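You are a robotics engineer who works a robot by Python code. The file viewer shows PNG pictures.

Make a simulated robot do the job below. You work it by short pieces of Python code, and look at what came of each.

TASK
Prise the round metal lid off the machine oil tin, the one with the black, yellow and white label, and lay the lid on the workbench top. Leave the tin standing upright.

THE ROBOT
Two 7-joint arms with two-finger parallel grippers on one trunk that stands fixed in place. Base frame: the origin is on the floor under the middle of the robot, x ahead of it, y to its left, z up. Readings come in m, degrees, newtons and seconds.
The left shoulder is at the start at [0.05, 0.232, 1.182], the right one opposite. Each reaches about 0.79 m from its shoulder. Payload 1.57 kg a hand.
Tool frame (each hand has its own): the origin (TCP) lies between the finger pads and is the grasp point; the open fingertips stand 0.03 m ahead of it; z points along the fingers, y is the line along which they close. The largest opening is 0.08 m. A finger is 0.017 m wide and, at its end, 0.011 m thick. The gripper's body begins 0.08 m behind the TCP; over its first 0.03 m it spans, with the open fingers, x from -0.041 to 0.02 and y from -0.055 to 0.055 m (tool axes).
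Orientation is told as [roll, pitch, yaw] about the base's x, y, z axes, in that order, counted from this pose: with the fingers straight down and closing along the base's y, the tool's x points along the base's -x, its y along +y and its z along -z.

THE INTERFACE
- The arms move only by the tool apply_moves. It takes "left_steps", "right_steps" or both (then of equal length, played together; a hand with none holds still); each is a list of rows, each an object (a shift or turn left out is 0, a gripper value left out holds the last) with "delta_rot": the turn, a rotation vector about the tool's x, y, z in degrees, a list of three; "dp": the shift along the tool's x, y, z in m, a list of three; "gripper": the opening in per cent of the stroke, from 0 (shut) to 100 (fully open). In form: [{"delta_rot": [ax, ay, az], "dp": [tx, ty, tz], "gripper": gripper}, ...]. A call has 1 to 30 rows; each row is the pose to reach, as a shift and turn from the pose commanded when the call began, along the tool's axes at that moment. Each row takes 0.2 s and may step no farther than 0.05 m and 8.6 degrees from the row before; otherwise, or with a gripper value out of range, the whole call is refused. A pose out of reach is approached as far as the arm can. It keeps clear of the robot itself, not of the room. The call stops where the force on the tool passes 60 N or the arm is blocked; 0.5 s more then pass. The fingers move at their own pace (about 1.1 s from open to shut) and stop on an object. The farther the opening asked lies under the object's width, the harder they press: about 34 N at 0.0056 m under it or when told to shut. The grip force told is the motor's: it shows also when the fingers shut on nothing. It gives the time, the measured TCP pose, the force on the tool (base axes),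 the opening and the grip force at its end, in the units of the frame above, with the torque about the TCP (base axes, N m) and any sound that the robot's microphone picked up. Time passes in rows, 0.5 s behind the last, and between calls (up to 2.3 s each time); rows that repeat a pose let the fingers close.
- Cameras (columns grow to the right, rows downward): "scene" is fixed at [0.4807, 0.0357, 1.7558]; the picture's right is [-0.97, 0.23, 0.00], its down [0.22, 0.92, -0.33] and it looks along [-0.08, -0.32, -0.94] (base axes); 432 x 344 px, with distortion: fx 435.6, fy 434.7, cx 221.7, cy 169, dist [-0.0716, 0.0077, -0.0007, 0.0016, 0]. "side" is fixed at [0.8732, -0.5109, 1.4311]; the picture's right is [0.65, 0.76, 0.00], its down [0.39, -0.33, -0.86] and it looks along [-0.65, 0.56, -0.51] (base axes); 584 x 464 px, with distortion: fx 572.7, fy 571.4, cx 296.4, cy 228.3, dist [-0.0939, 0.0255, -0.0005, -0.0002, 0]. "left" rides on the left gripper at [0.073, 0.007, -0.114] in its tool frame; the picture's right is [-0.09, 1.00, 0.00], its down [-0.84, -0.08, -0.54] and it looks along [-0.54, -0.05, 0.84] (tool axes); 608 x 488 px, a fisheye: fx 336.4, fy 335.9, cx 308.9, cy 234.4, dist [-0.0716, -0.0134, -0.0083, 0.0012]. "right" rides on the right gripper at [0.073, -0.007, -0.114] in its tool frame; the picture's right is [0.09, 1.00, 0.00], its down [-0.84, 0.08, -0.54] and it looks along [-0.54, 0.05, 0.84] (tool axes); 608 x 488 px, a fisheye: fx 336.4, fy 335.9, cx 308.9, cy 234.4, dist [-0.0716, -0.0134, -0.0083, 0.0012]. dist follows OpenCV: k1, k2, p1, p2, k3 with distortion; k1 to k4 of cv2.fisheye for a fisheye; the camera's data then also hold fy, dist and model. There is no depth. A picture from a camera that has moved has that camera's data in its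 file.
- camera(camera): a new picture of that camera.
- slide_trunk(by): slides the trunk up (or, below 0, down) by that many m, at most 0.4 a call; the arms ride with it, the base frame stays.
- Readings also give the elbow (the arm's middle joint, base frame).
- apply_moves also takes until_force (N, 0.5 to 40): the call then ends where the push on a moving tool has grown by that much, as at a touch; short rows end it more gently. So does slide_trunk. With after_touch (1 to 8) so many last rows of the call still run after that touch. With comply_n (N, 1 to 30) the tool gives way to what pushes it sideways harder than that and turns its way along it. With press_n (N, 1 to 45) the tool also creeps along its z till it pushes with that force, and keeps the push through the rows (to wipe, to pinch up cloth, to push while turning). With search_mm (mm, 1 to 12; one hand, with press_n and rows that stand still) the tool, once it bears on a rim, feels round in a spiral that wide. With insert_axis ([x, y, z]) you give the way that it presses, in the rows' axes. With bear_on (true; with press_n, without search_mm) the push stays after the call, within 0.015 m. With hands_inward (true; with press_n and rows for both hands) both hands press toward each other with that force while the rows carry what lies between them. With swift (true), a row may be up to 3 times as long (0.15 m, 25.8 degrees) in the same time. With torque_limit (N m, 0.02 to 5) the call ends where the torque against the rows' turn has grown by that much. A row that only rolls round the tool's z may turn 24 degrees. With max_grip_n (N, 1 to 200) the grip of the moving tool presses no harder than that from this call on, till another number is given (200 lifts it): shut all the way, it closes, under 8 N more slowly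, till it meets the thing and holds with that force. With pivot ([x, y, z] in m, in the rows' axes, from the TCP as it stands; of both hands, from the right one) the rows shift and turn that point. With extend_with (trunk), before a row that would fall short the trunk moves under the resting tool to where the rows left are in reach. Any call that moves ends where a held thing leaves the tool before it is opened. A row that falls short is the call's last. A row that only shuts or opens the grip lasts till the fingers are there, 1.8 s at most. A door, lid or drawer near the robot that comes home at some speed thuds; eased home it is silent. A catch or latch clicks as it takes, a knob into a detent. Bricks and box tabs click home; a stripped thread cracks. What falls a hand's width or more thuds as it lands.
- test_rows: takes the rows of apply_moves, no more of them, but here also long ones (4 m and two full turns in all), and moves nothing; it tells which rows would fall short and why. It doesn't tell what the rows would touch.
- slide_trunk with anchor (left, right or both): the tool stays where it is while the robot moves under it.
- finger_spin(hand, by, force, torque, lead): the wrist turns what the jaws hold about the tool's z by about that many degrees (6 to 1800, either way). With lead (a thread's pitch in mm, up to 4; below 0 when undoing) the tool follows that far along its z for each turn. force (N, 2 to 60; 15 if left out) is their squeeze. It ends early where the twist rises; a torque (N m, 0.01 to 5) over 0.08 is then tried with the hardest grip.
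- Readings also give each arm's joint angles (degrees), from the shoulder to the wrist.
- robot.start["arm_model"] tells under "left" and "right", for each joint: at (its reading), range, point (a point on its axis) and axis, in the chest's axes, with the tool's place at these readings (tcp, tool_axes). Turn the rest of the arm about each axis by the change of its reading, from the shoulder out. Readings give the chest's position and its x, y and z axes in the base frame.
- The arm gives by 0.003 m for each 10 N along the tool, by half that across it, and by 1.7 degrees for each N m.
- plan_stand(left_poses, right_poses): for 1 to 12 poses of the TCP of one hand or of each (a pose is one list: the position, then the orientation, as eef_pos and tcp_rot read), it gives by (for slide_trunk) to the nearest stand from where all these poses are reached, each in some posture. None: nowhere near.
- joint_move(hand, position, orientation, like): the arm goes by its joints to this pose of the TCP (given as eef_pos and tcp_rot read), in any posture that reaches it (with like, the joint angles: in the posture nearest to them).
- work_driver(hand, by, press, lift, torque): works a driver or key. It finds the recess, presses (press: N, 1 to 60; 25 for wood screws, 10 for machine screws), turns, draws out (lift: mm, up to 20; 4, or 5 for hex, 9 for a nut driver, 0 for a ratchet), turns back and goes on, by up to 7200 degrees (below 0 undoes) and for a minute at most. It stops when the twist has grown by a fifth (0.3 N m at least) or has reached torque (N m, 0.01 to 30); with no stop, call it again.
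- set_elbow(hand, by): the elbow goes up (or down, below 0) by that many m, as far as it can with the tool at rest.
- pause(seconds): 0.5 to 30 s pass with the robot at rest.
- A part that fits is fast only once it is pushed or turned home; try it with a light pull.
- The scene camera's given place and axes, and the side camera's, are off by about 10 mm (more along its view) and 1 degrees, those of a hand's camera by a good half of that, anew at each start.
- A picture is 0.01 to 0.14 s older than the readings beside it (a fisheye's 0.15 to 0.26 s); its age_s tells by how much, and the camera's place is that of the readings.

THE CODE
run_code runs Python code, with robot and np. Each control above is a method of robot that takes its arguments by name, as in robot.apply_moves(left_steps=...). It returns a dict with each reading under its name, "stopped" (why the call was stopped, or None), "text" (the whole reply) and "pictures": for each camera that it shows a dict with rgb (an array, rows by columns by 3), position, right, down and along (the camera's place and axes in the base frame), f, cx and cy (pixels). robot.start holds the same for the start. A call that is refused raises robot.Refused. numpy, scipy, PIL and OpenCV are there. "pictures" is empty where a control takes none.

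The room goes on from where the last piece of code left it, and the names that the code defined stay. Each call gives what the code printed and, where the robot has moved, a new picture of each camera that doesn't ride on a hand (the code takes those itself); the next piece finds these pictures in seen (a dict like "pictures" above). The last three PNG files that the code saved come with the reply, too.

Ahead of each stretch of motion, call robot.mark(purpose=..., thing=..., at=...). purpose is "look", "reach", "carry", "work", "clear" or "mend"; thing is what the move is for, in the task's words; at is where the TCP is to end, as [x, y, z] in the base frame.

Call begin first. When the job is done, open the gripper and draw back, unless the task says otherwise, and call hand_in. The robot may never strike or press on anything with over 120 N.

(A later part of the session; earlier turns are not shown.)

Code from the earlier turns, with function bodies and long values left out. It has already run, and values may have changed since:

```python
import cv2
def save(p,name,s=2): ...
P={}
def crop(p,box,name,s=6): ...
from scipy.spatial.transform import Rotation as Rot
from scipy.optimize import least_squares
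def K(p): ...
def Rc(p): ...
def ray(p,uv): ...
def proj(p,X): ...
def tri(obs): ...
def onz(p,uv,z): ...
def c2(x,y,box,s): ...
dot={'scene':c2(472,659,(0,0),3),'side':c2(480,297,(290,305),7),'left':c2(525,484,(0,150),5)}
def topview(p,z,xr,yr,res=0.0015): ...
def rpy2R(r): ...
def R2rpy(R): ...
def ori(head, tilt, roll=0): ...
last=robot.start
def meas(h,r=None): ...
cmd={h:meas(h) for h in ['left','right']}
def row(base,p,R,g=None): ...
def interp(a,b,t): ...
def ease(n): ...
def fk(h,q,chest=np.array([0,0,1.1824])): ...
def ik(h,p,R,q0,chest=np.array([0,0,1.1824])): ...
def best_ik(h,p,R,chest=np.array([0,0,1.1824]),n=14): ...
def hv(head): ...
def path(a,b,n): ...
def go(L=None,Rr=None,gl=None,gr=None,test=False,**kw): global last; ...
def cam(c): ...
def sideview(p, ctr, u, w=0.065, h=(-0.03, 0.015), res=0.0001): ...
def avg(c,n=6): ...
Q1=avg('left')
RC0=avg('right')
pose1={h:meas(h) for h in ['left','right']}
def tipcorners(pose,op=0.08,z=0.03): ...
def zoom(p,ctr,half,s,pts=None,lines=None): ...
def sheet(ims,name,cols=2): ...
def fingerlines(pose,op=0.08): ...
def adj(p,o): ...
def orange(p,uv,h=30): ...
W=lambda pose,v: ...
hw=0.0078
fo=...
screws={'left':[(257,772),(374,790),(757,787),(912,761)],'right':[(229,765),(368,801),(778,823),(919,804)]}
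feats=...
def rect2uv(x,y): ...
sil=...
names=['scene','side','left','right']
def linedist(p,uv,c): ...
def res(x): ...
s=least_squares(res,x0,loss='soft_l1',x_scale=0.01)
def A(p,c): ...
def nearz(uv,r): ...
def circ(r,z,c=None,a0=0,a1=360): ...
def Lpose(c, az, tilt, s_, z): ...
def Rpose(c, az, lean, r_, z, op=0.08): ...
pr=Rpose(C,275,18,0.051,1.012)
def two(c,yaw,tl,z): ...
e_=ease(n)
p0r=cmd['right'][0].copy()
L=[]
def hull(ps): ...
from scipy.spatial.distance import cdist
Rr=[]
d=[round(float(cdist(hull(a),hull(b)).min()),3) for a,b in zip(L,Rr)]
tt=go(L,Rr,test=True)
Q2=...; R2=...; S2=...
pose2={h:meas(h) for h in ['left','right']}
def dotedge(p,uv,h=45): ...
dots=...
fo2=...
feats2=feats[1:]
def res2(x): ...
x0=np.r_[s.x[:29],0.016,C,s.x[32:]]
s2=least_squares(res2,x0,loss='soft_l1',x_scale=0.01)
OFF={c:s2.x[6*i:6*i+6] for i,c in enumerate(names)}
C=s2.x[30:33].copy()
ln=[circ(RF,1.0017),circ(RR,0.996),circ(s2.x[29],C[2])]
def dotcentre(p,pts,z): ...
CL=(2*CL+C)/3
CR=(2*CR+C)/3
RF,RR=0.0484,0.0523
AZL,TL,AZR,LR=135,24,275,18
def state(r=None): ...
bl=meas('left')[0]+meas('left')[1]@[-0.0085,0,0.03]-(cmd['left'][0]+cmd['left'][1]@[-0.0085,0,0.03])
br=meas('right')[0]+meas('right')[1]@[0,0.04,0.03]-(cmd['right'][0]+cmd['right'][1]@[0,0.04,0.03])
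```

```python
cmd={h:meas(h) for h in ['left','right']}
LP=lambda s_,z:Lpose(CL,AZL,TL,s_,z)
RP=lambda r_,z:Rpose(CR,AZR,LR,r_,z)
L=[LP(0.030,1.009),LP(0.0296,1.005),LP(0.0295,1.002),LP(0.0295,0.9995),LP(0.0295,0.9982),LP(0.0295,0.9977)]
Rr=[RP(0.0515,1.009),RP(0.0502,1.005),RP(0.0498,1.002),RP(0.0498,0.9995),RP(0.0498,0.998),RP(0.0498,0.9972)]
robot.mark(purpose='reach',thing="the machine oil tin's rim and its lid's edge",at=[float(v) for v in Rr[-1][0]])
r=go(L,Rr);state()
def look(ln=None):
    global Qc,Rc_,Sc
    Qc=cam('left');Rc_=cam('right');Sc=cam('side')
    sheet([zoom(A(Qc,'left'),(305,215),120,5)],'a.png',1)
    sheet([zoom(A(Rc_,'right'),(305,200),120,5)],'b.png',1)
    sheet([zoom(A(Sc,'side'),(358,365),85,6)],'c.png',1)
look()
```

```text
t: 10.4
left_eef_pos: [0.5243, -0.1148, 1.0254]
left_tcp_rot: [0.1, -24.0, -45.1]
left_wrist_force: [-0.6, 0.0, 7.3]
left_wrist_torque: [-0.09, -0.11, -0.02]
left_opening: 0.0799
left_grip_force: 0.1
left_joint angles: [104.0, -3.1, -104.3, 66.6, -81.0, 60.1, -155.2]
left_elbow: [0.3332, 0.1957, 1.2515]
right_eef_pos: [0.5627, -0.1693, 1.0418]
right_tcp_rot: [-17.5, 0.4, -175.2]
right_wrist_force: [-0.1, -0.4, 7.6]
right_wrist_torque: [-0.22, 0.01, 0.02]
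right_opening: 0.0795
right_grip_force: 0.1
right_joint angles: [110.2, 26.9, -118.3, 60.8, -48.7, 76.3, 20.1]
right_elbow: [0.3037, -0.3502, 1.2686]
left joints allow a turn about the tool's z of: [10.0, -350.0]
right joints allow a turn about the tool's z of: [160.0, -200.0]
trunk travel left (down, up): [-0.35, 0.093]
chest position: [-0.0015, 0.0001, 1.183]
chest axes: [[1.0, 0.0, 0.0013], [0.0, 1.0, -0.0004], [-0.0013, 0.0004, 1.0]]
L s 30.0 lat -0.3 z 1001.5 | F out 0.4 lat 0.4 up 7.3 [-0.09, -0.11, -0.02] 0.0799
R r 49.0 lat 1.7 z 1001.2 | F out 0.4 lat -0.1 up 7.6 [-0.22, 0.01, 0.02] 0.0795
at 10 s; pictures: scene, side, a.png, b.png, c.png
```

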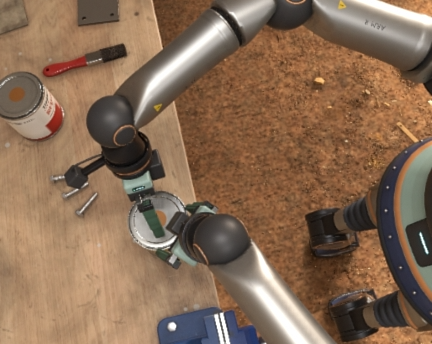

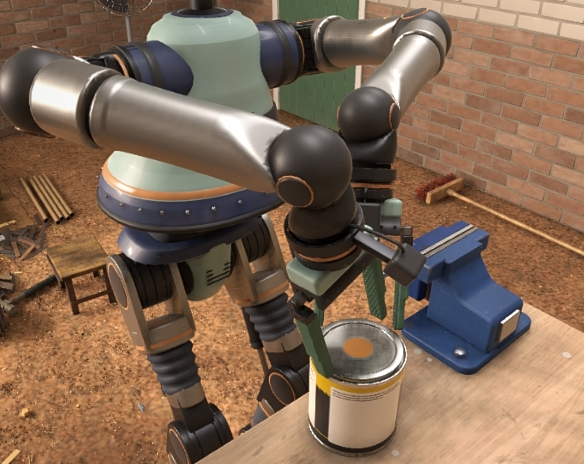

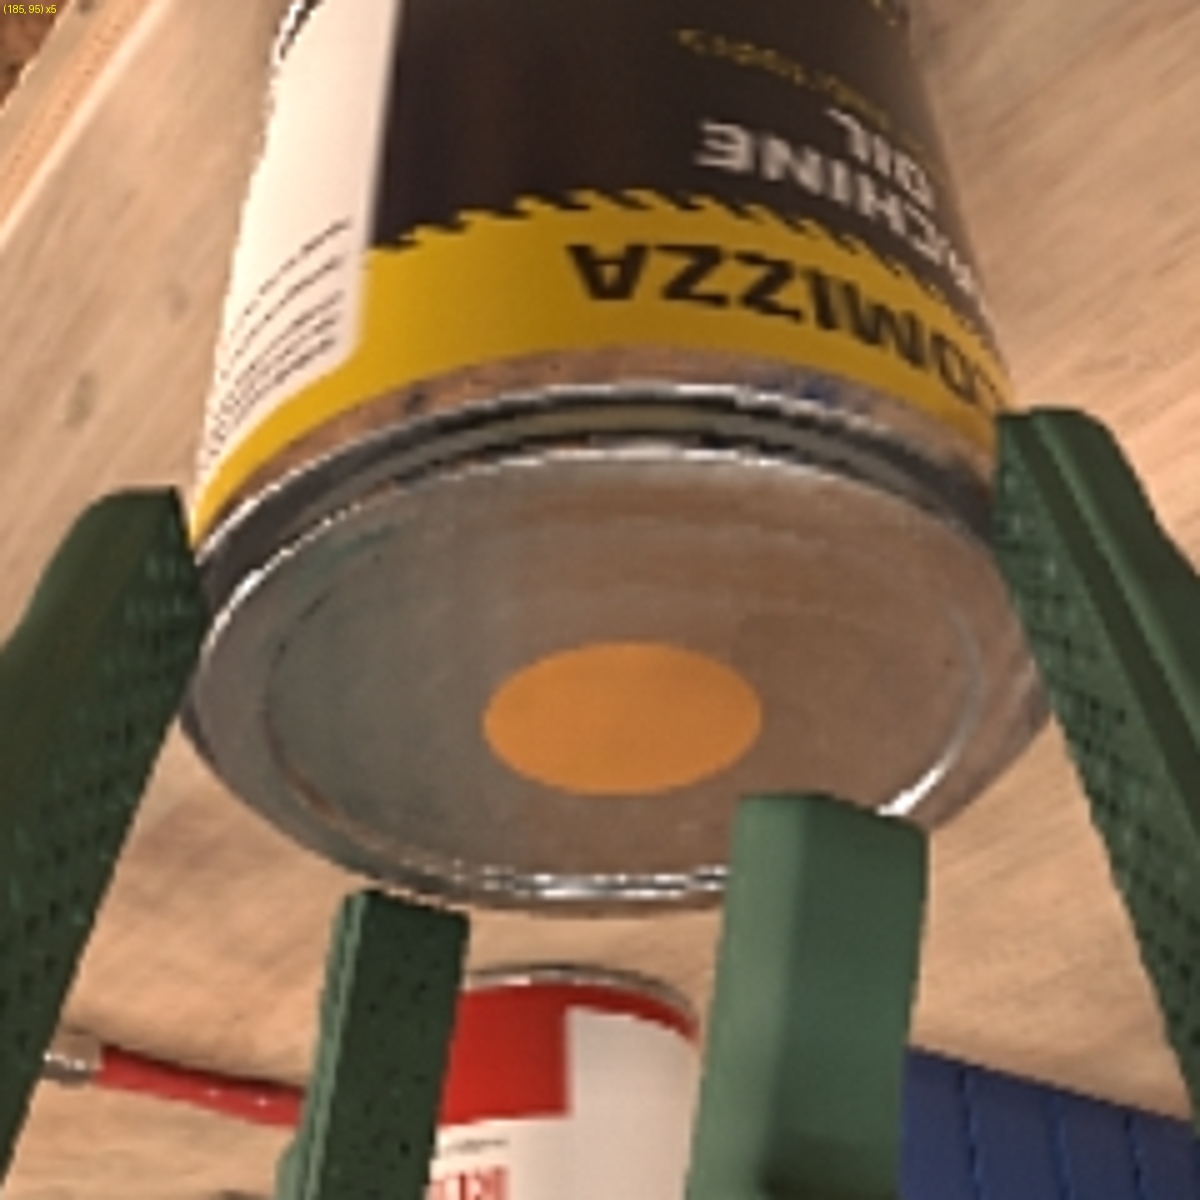

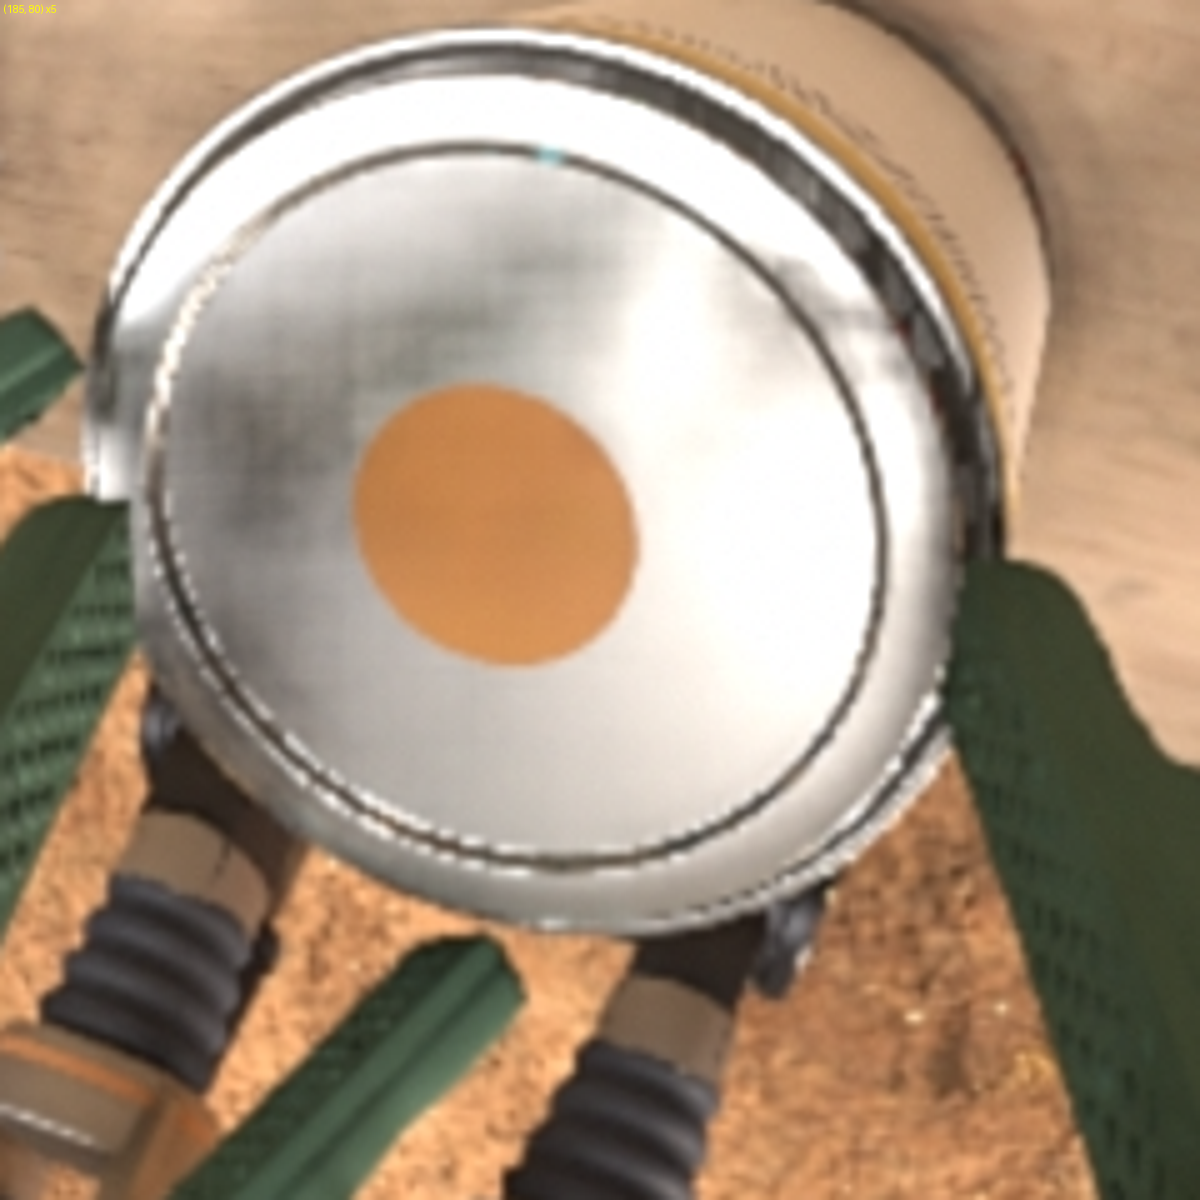

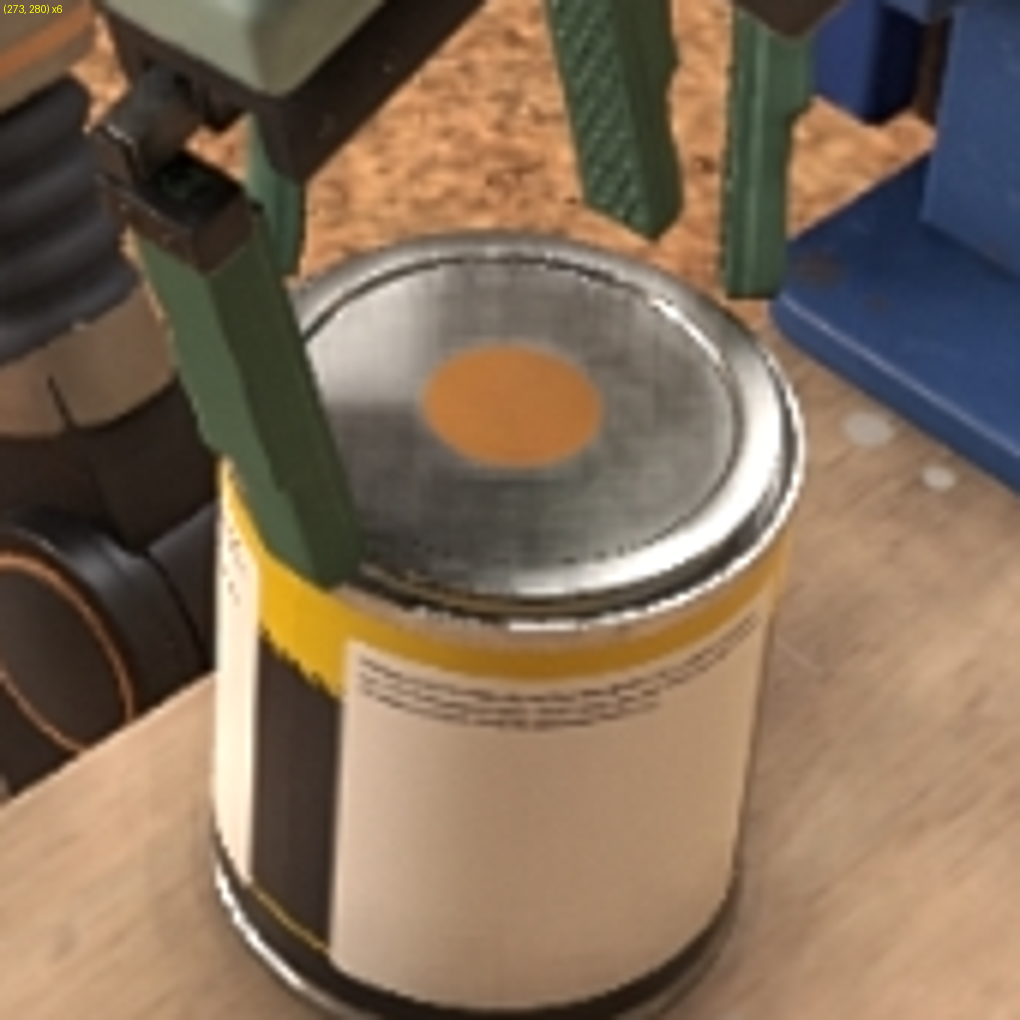

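```python
Q3=avg('left',4);R3=avg('right',4);S3=avg('side',4)
pose3={h:meas(h) for h in ['left','right']}
def bright(p,g=0.6):
    q=dict(p);q['rgb']=(255*(p['rgb']/255.)**g).astype(np.uint8);return q
ln=[circ(RF,1.0017,CR),circ(RR,0.996,CR)]
sheet([zoom(bright(A(R3,'right')),(378,205),25,12),zoom(bright(A(R3,'right')),(378,205),25,12,lines=ln+fingerlines(meas('right'),0.0795)),
       zoom(bright(A(S3,'side')),(328,372),15,20),zoom(bright(A(S3,'side')),(328,372),15,20,lines=ln+fingerlines(meas('right'),0.0795))],'a.png')
ln=[circ(RF,1.0017,CL),circ(RR,0.996,CL)]
sheet([zoom(bright(A(Q3,'left')),(222,212),25,12),zoom(bright(A(Q3,'left')),(388,200),25,12),zoom(bright(A(Q3,'left')),(265,272),25,12),zoom(bright(A(Q3,'left')),(265,272),25,12,lines=ln+fingerlines(meas('right'),0.0795))],'b.png')
sheet([zoom(bright(A(S3,'side')),(398,332),15,20),zoom(bright(A(S3,'side')),(398,332),15,20,lines=ln+fingerlines(meas('left'))),zoom(bright(A(R3,'right')),(200,152),15,20),zoom(bright(A(R3,'right')),(280,272),15,20)],'c.png')
for nm,p,uv in [('left',Q3,c2(622,718,(185,95),5)),('right',R3,c2(496,524,(185,80),5))]:
    print(nm,dotcentre(A(p,nm),dotedge(p,uv),C[2]))
```

```text
left (array([ 0.55989453, -0.1490419 ,  1.00042322]), np.float64(0.016493391417858157))
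right (array([ 0.5588802 , -0.15145396,  1.00042322]), np.float64(0.01549469135996901))
at 10 s; pictures: a.png, b.png, c.png
```

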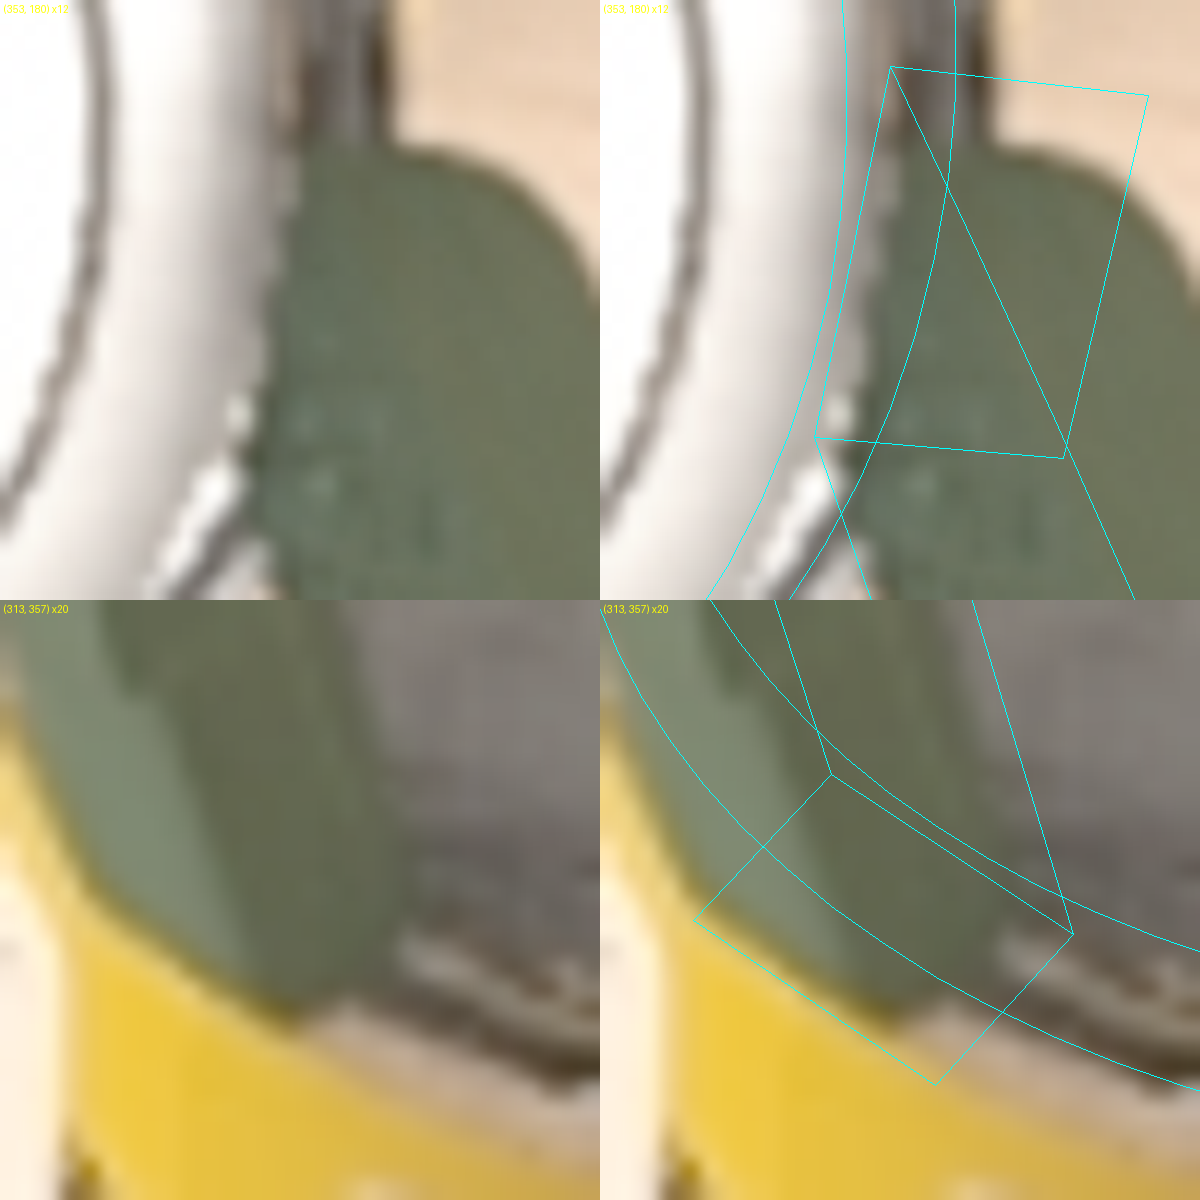

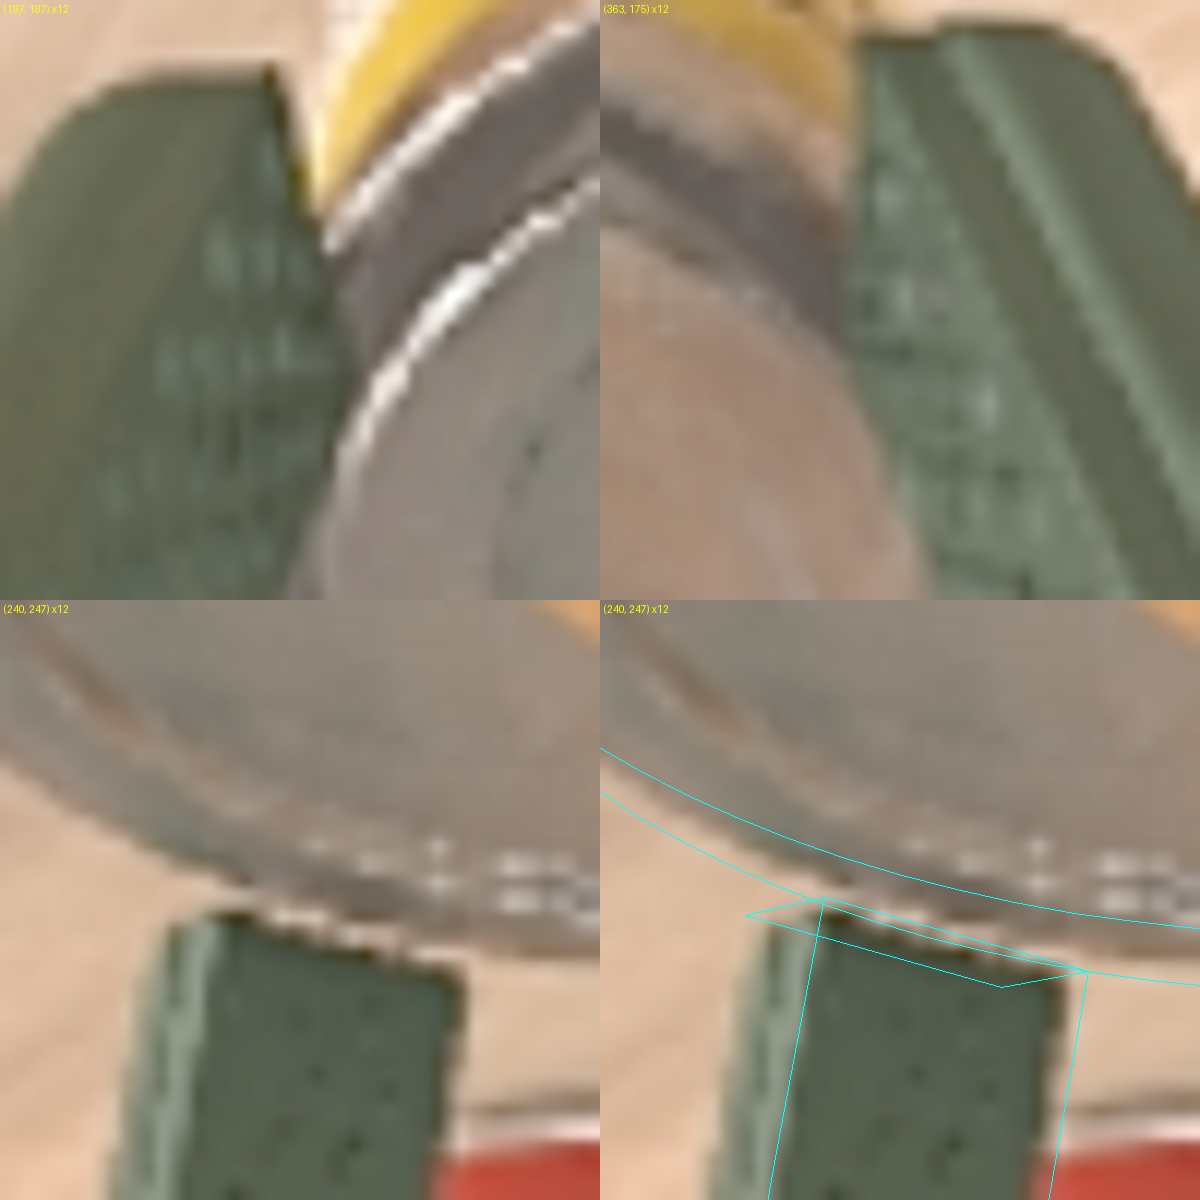

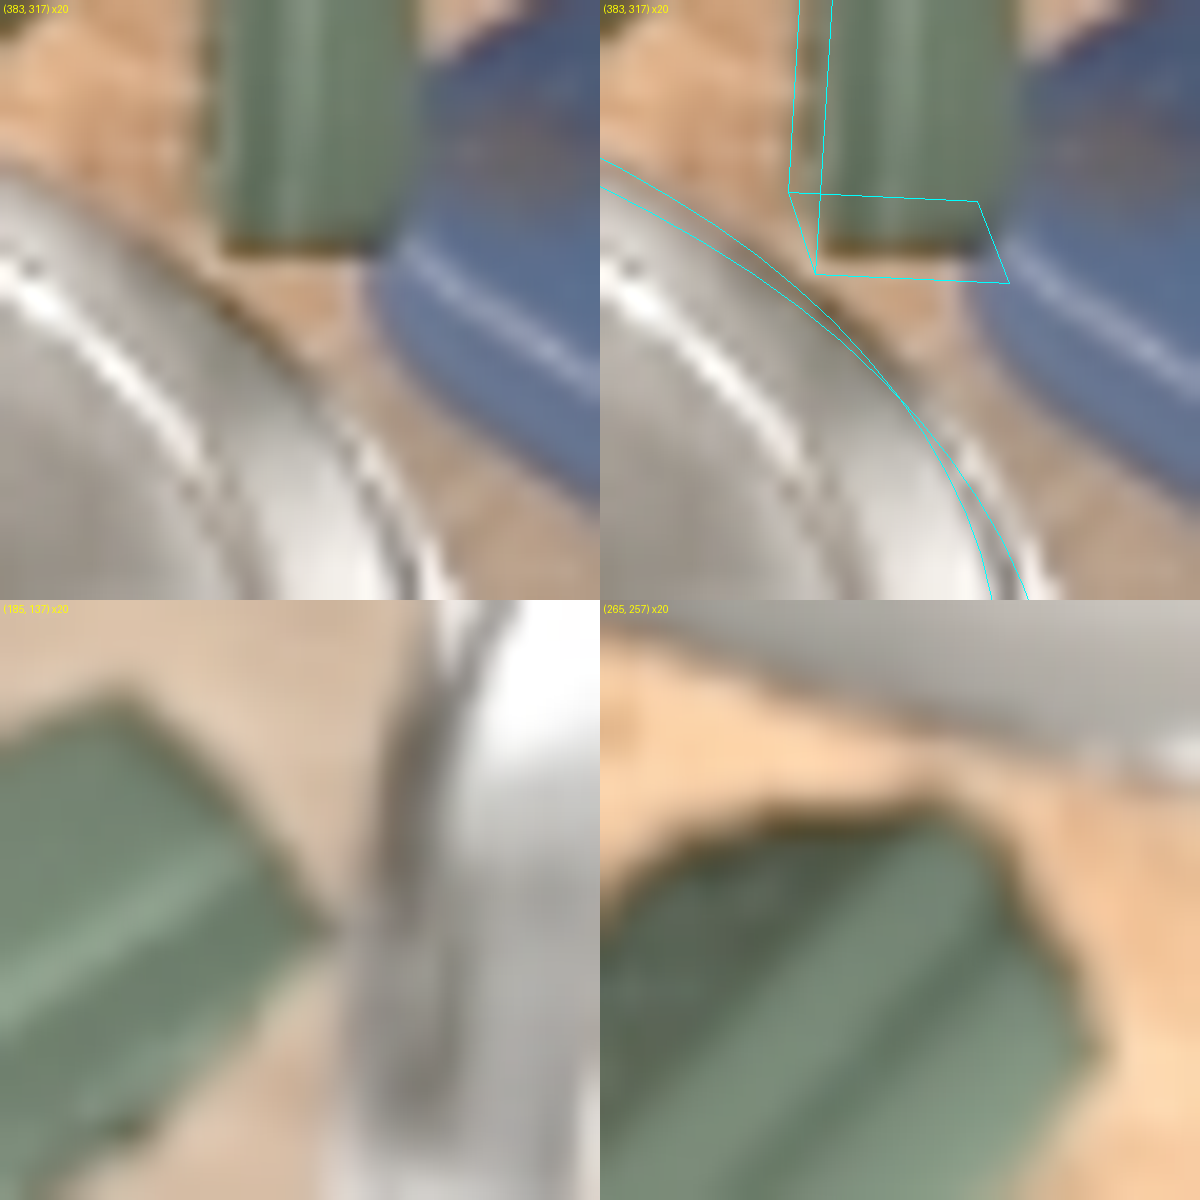

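```python
ts=[.25,.5,.75,1,1,1]
L=[LP(0.0295+0.003*t,0.9977) for t in ts]
Rr=[RP(0.0498+0.0022*t,0.9972) for t in ts]
robot.mark(purpose='reach',thing="the machine oil tin's rim and its lid's edge",at=[float(v) for v in Rr[-1][0]])
r=go(L,Rr);state()
def look2():
    global Q3,R3,S3
    Q3=avg('left',3);R3=avg('right',3);S3=avg('side',3)
    sheet([zoom(bright(R3),(378,205),25,12),zoom(bright(S3),(328,372),15,20),zoom(bright(Q3),(265,272),25,12),zoom(bright(S3),(398,332),15,20),zoom(bright(Q3),(222,212),25,12),zoom(bright(Q3),(388,200),25,12)],'a.png',3)
look2()
```

```text
t: 11.9
left_eef_pos: [0.5226, -0.1137, 1.0212]
left_tcp_rot: [0.1, -23.5, -45.1]
left_wrist_force: [-0.9, -0.1, -0.8]
left_mean force: [0.39, 0.17, 3.1]
left_wrist_torque: [-0.03, 0.0, -0.04]
left_opening: 0.0799
left_grip_force: 0.0
left_joint angles: [104.0, -2.6, -104.7, 67.6, -81.1, 60.0, -154.7]
left_elbow: [0.3327, 0.1994, 1.2498]
right_eef_pos: [0.5614, -0.1732, 1.043]
right_tcp_rot: [-17.4, 0.3, -175.2]
right_wrist_force: [-1.5, 1.6, 5.0]
right_mean force: [-0.4, 0.62, 6.4]
right_wrist_torque: [-0.18, 0.03, -0.05]
right_opening: 0.0795
right_grip_force: 0.1
right_joint angles: [110.1, 27.2, -118.3, 60.8, -48.7, 76.6, 19.8]
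right_elbow: [0.308, -0.3523, 1.2658]
left joints allow a turn about the tool's z of: [10.0, -350.0]
right joints allow a turn about the tool's z of: [160.0, -200.0]
trunk travel left (down, up): [-0.35, 0.093]
chest position: [0.0004, -0.0004, 1.1824]
chest axes: [[1.0, 0.0, 0.0005], [0.0, 1.0, -0.0002], [-0.0005, 0.0002, 1.0]]
L s 32.2 lat 0.1 z 997.1 | F out 0.6 lat 0.7 up -0.8 [-0.03, 0.0, -0.04] 0.0799
R r 52.9 lat -0.0 z 1002.5 | F out -1.7 lat -1.4 up 5.0 [-0.18, 0.03, -0.05] 0.0795
at 12 s; pictures: scene, side, a.png
```

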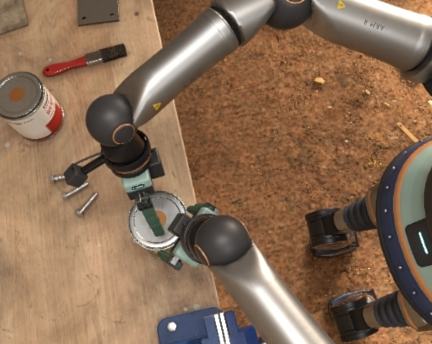

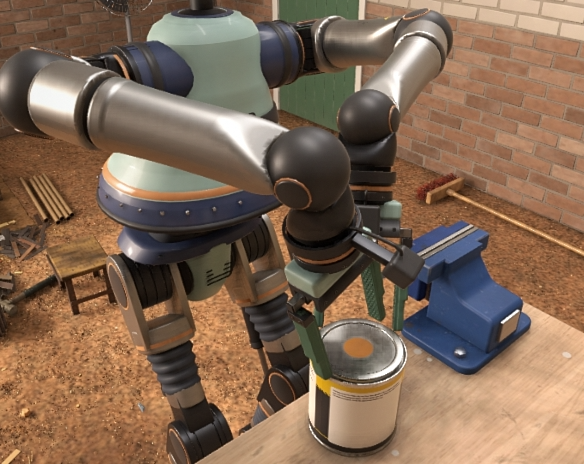

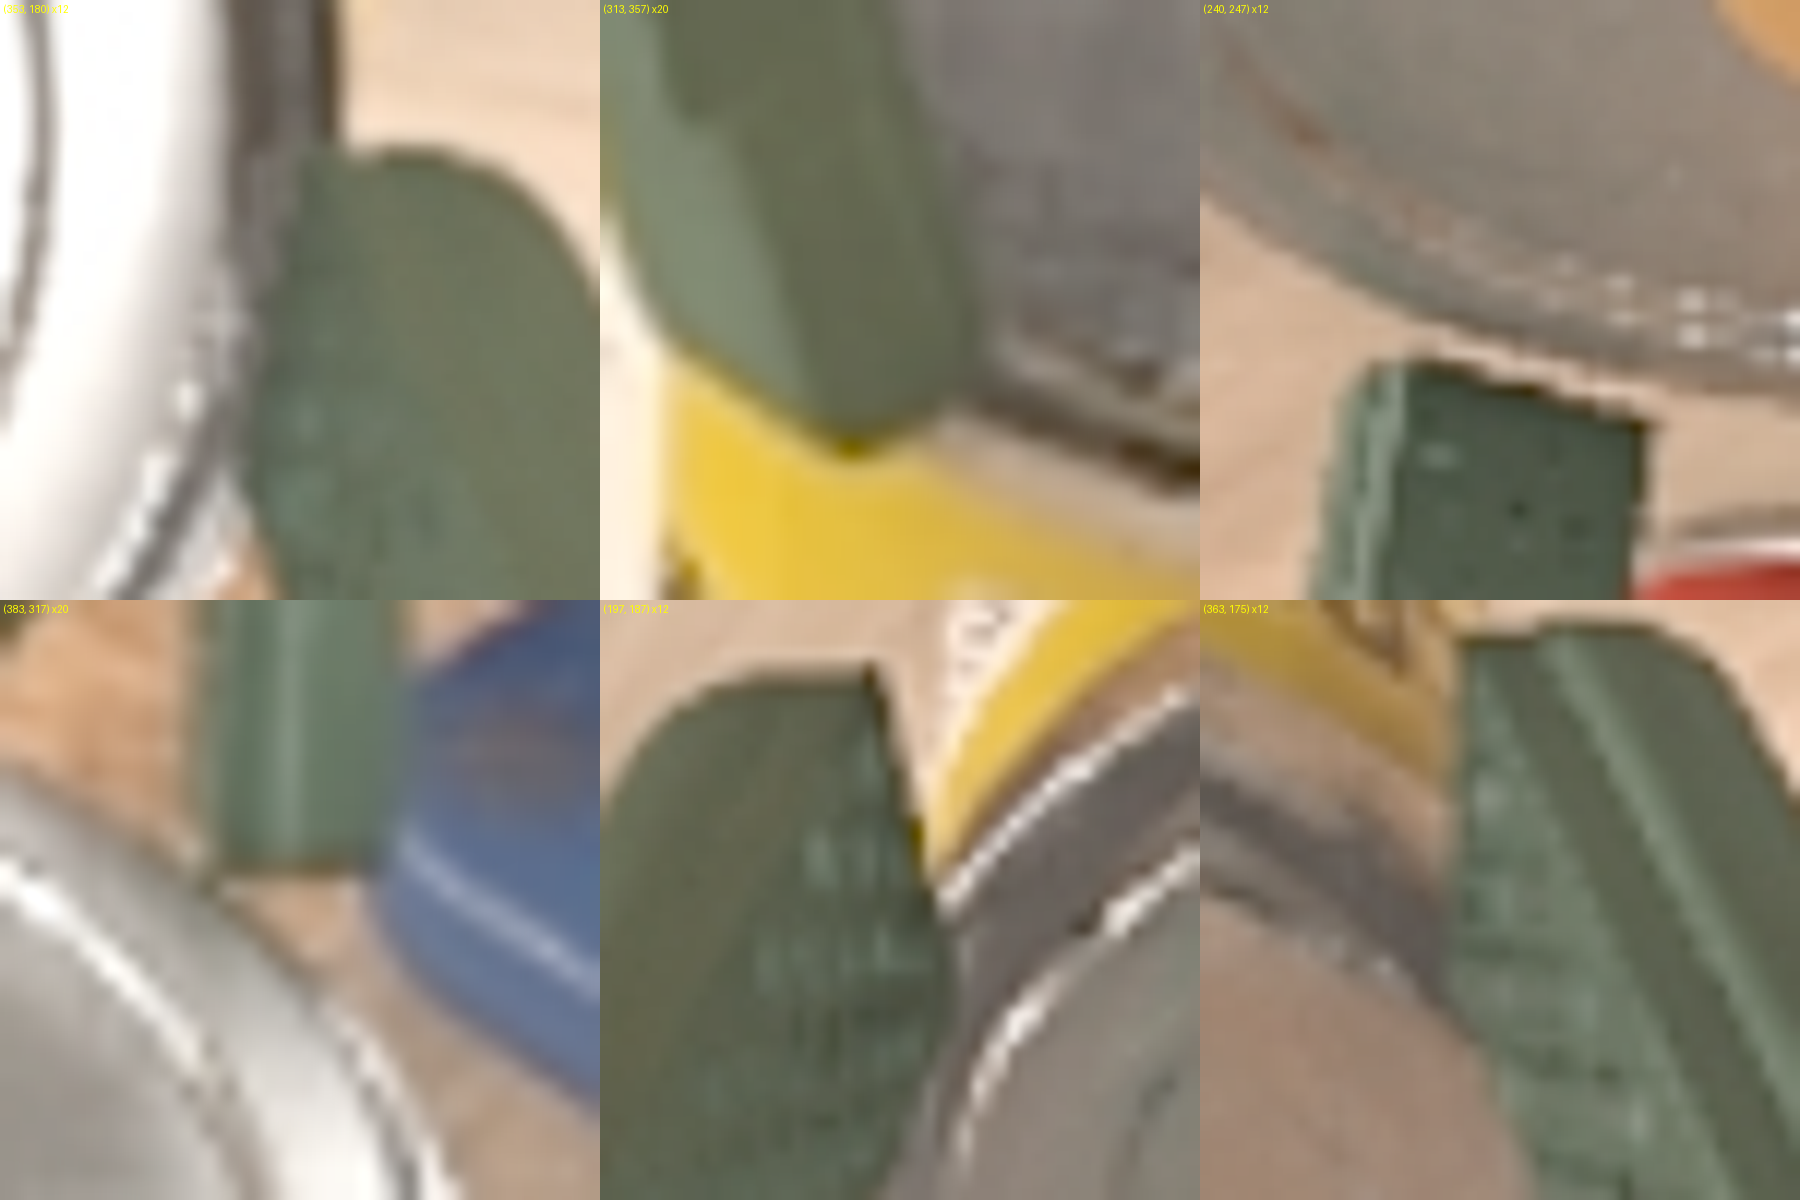

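```python
ts=[.25,.5,.75,1,1,1]
L=[LP(0.0325-0.0005*t,0.9977-0.004*t) for t in ts]
Rr=[RP(0.052+0.0013*t,0.9972) for t in ts]
robot.mark(purpose='reach',thing="the machine oil tin's rim and its lid's edge",at=[float(v) for v in Rr[-1][0]])
r=go(L,Rr);state();look2()
```

```text
t: 13.1
left_eef_pos: [0.5226, -0.1137, 1.0209]
left_tcp_rot: [0.0, -23.9, -45.0]
left_wrist_force: [-1.5, 1.1, 6.3]
left_mean force: [-2.03, 1.95, 5.91]
left_wrist_torque: [-0.04, -0.07, -0.05]
left_opening: 0.0799
left_grip_force: 0.0
left_joint angles: [103.8, -2.5, -104.7, 67.7, -81.3, 59.7, -154.7]
left_elbow: [0.3343, 0.2003, 1.2472]
right_eef_pos: [0.5613, -0.1732, 1.043]
right_tcp_rot: [-17.5, 0.4, -175.0]
right_wrist_force: [0.7, -0.2, 4.9]
right_mean force: [0.6, -0.02, 5.74]
right_wrist_torque: [-0.17, -0.02, 0.04]
right_opening: 0.0796
right_grip_force: 0.1
right_joint angles: [110.1, 27.2, -118.3, 60.8, -48.8, 76.4, 19.7]
right_elbow: [0.308, -0.3523, 1.2658]
left joints allow a turn about the tool's z of: [10.0, -350.0]
right joints allow a turn about the tool's z of: [160.0, -200.0]
trunk travel left (down, up): [-0.35, 0.093]
chest position: [-0.0011, 0.0018, 1.1839]
chest axes: [[1.0, 0.0, 0.0012], [0.0, 1.0, -0.0005], [-0.0012, 0.0005, 1.0]]
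L s 32.0 lat 0.1 z 996.9 | F out 1.8 lat 0.3 up 6.3 [-0.04, -0.07, -0.05] 0.0799
R r 52.8 lat 0.1 z 1002.4 | F out 0.3 lat 0.7 up 4.9 [-0.17, -0.02, 0.04] 0.0796
at 13 s; pictures: scene, side, a.png
```

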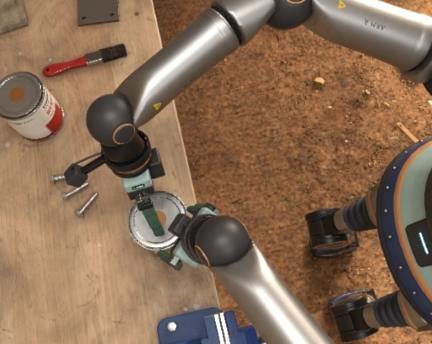

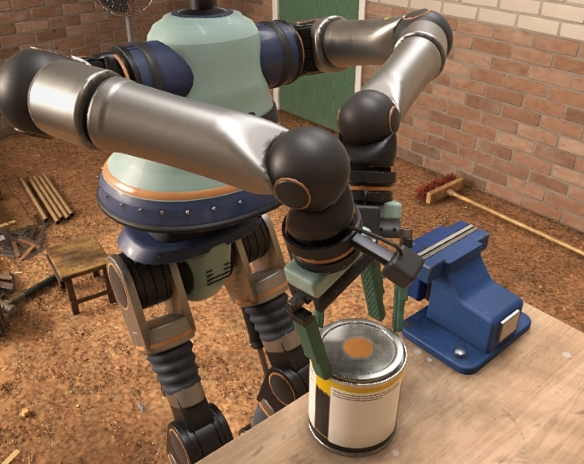

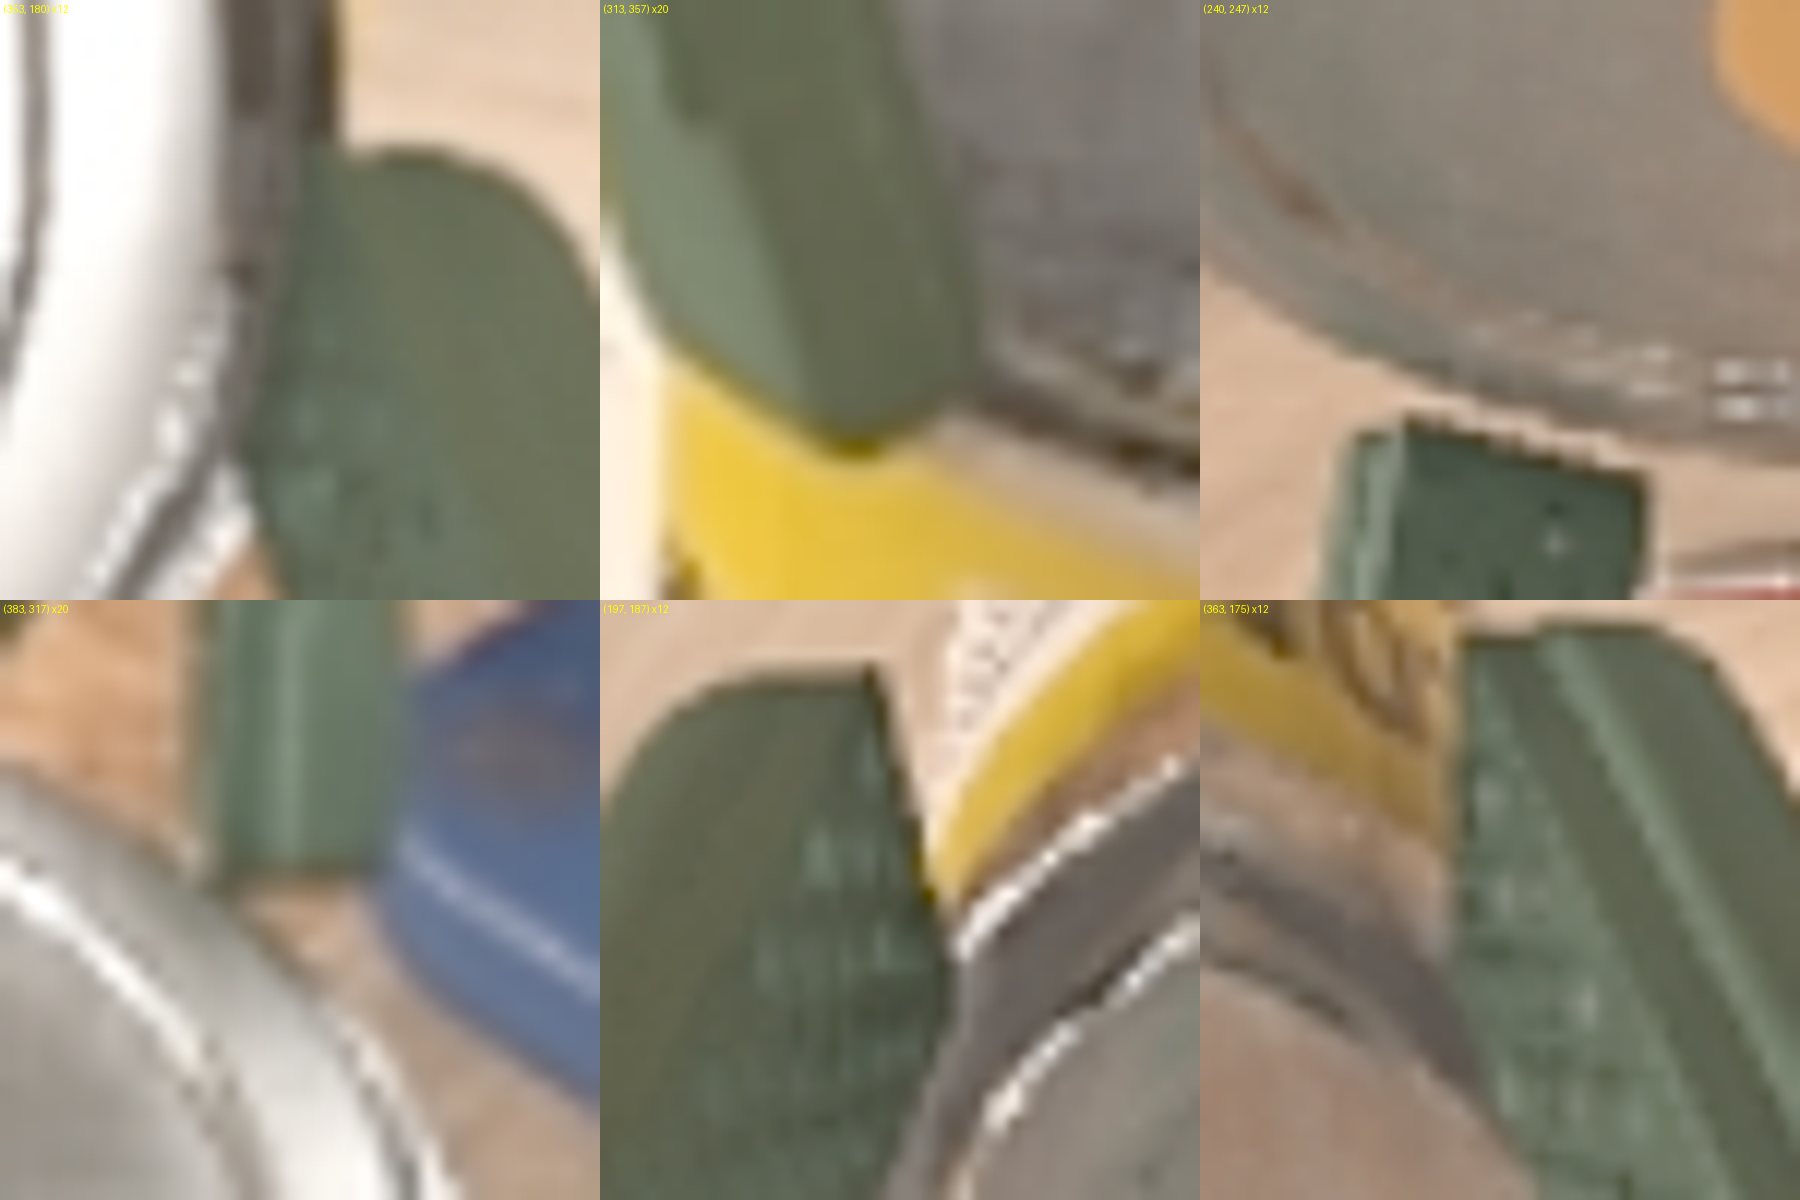

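```python
ts=[.15,.3,.45,.6,.75,.9,1,1,1]
L=[LP(0.032-0.002*t,0.9937-0.003*t) for t in ts]
Rr=[RP(0.0533-0.008*t,0.9972+0.0028*min(1,t*3)) for t in ts]
robot.mark(purpose='reach',thing="the edge of the tin's lid",at=[float(v) for v in Rr[-1][0]])
r=go(L,Rr);state();look2()
```

```text
t: 15.0
left_eef_pos: [0.523, -0.1139, 1.0208]
left_tcp_rot: [0.1, -23.9, -45.0]
left_wrist_force: [-5.0, 5.6, 11.4]
left_mean force: [-5.02, 5.77, 11.46]
left_wrist_torque: [-0.05, -0.01, -0.02]
left_opening: 0.0799
left_grip_force: 0.0
left_joint angles: [103.7, -2.7, -104.7, 67.4, -81.3, 59.7, -154.8]
left_elbow: [0.3353, 0.1987, 1.2478]
right_eef_pos: [0.5606, -0.1658, 1.0423]
right_tcp_rot: [-17.1, 0.4, -175.3]
right_wrist_force: [0.4, -5.7, 3.2]
right_mean force: [0.75, -4.85, 2.61]
right_wrist_torque: [-0.33, -0.02, 0.0]
right_opening: 0.0799
right_grip_force: 0.1
right_joint angles: [110.3, 26.6, -118.3, 61.1, -48.9, 76.4, 20.7]
right_elbow: [0.3098, -0.3501, 1.2677]
left joints allow a turn about the tool's z of: [10.0, -350.0]
right joints allow a turn about the tool's z of: [160.0, -200.0]
trunk travel left (down, up): [-0.35, 0.093]
chest position: [-0.0016, 0.0017, 1.1839]
chest axes: [[1.0, 0.0, 0.0018], [0.0, 1.0, -0.0005], [-0.0018, 0.0005, 1.0]]
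L s 31.6 lat -0.1 z 996.8 | F out 7.5 lat -0.4 up 11.4 [-0.05, -0.01, -0.02] 0.0799
R r 45.8 lat -0.2 z 1001.9 | F out 5.7 lat -0.1 up 3.2 [-0.33, -0.02, 0.0] 0.0799
at 15 s; pictures: scene, side, a.png
```

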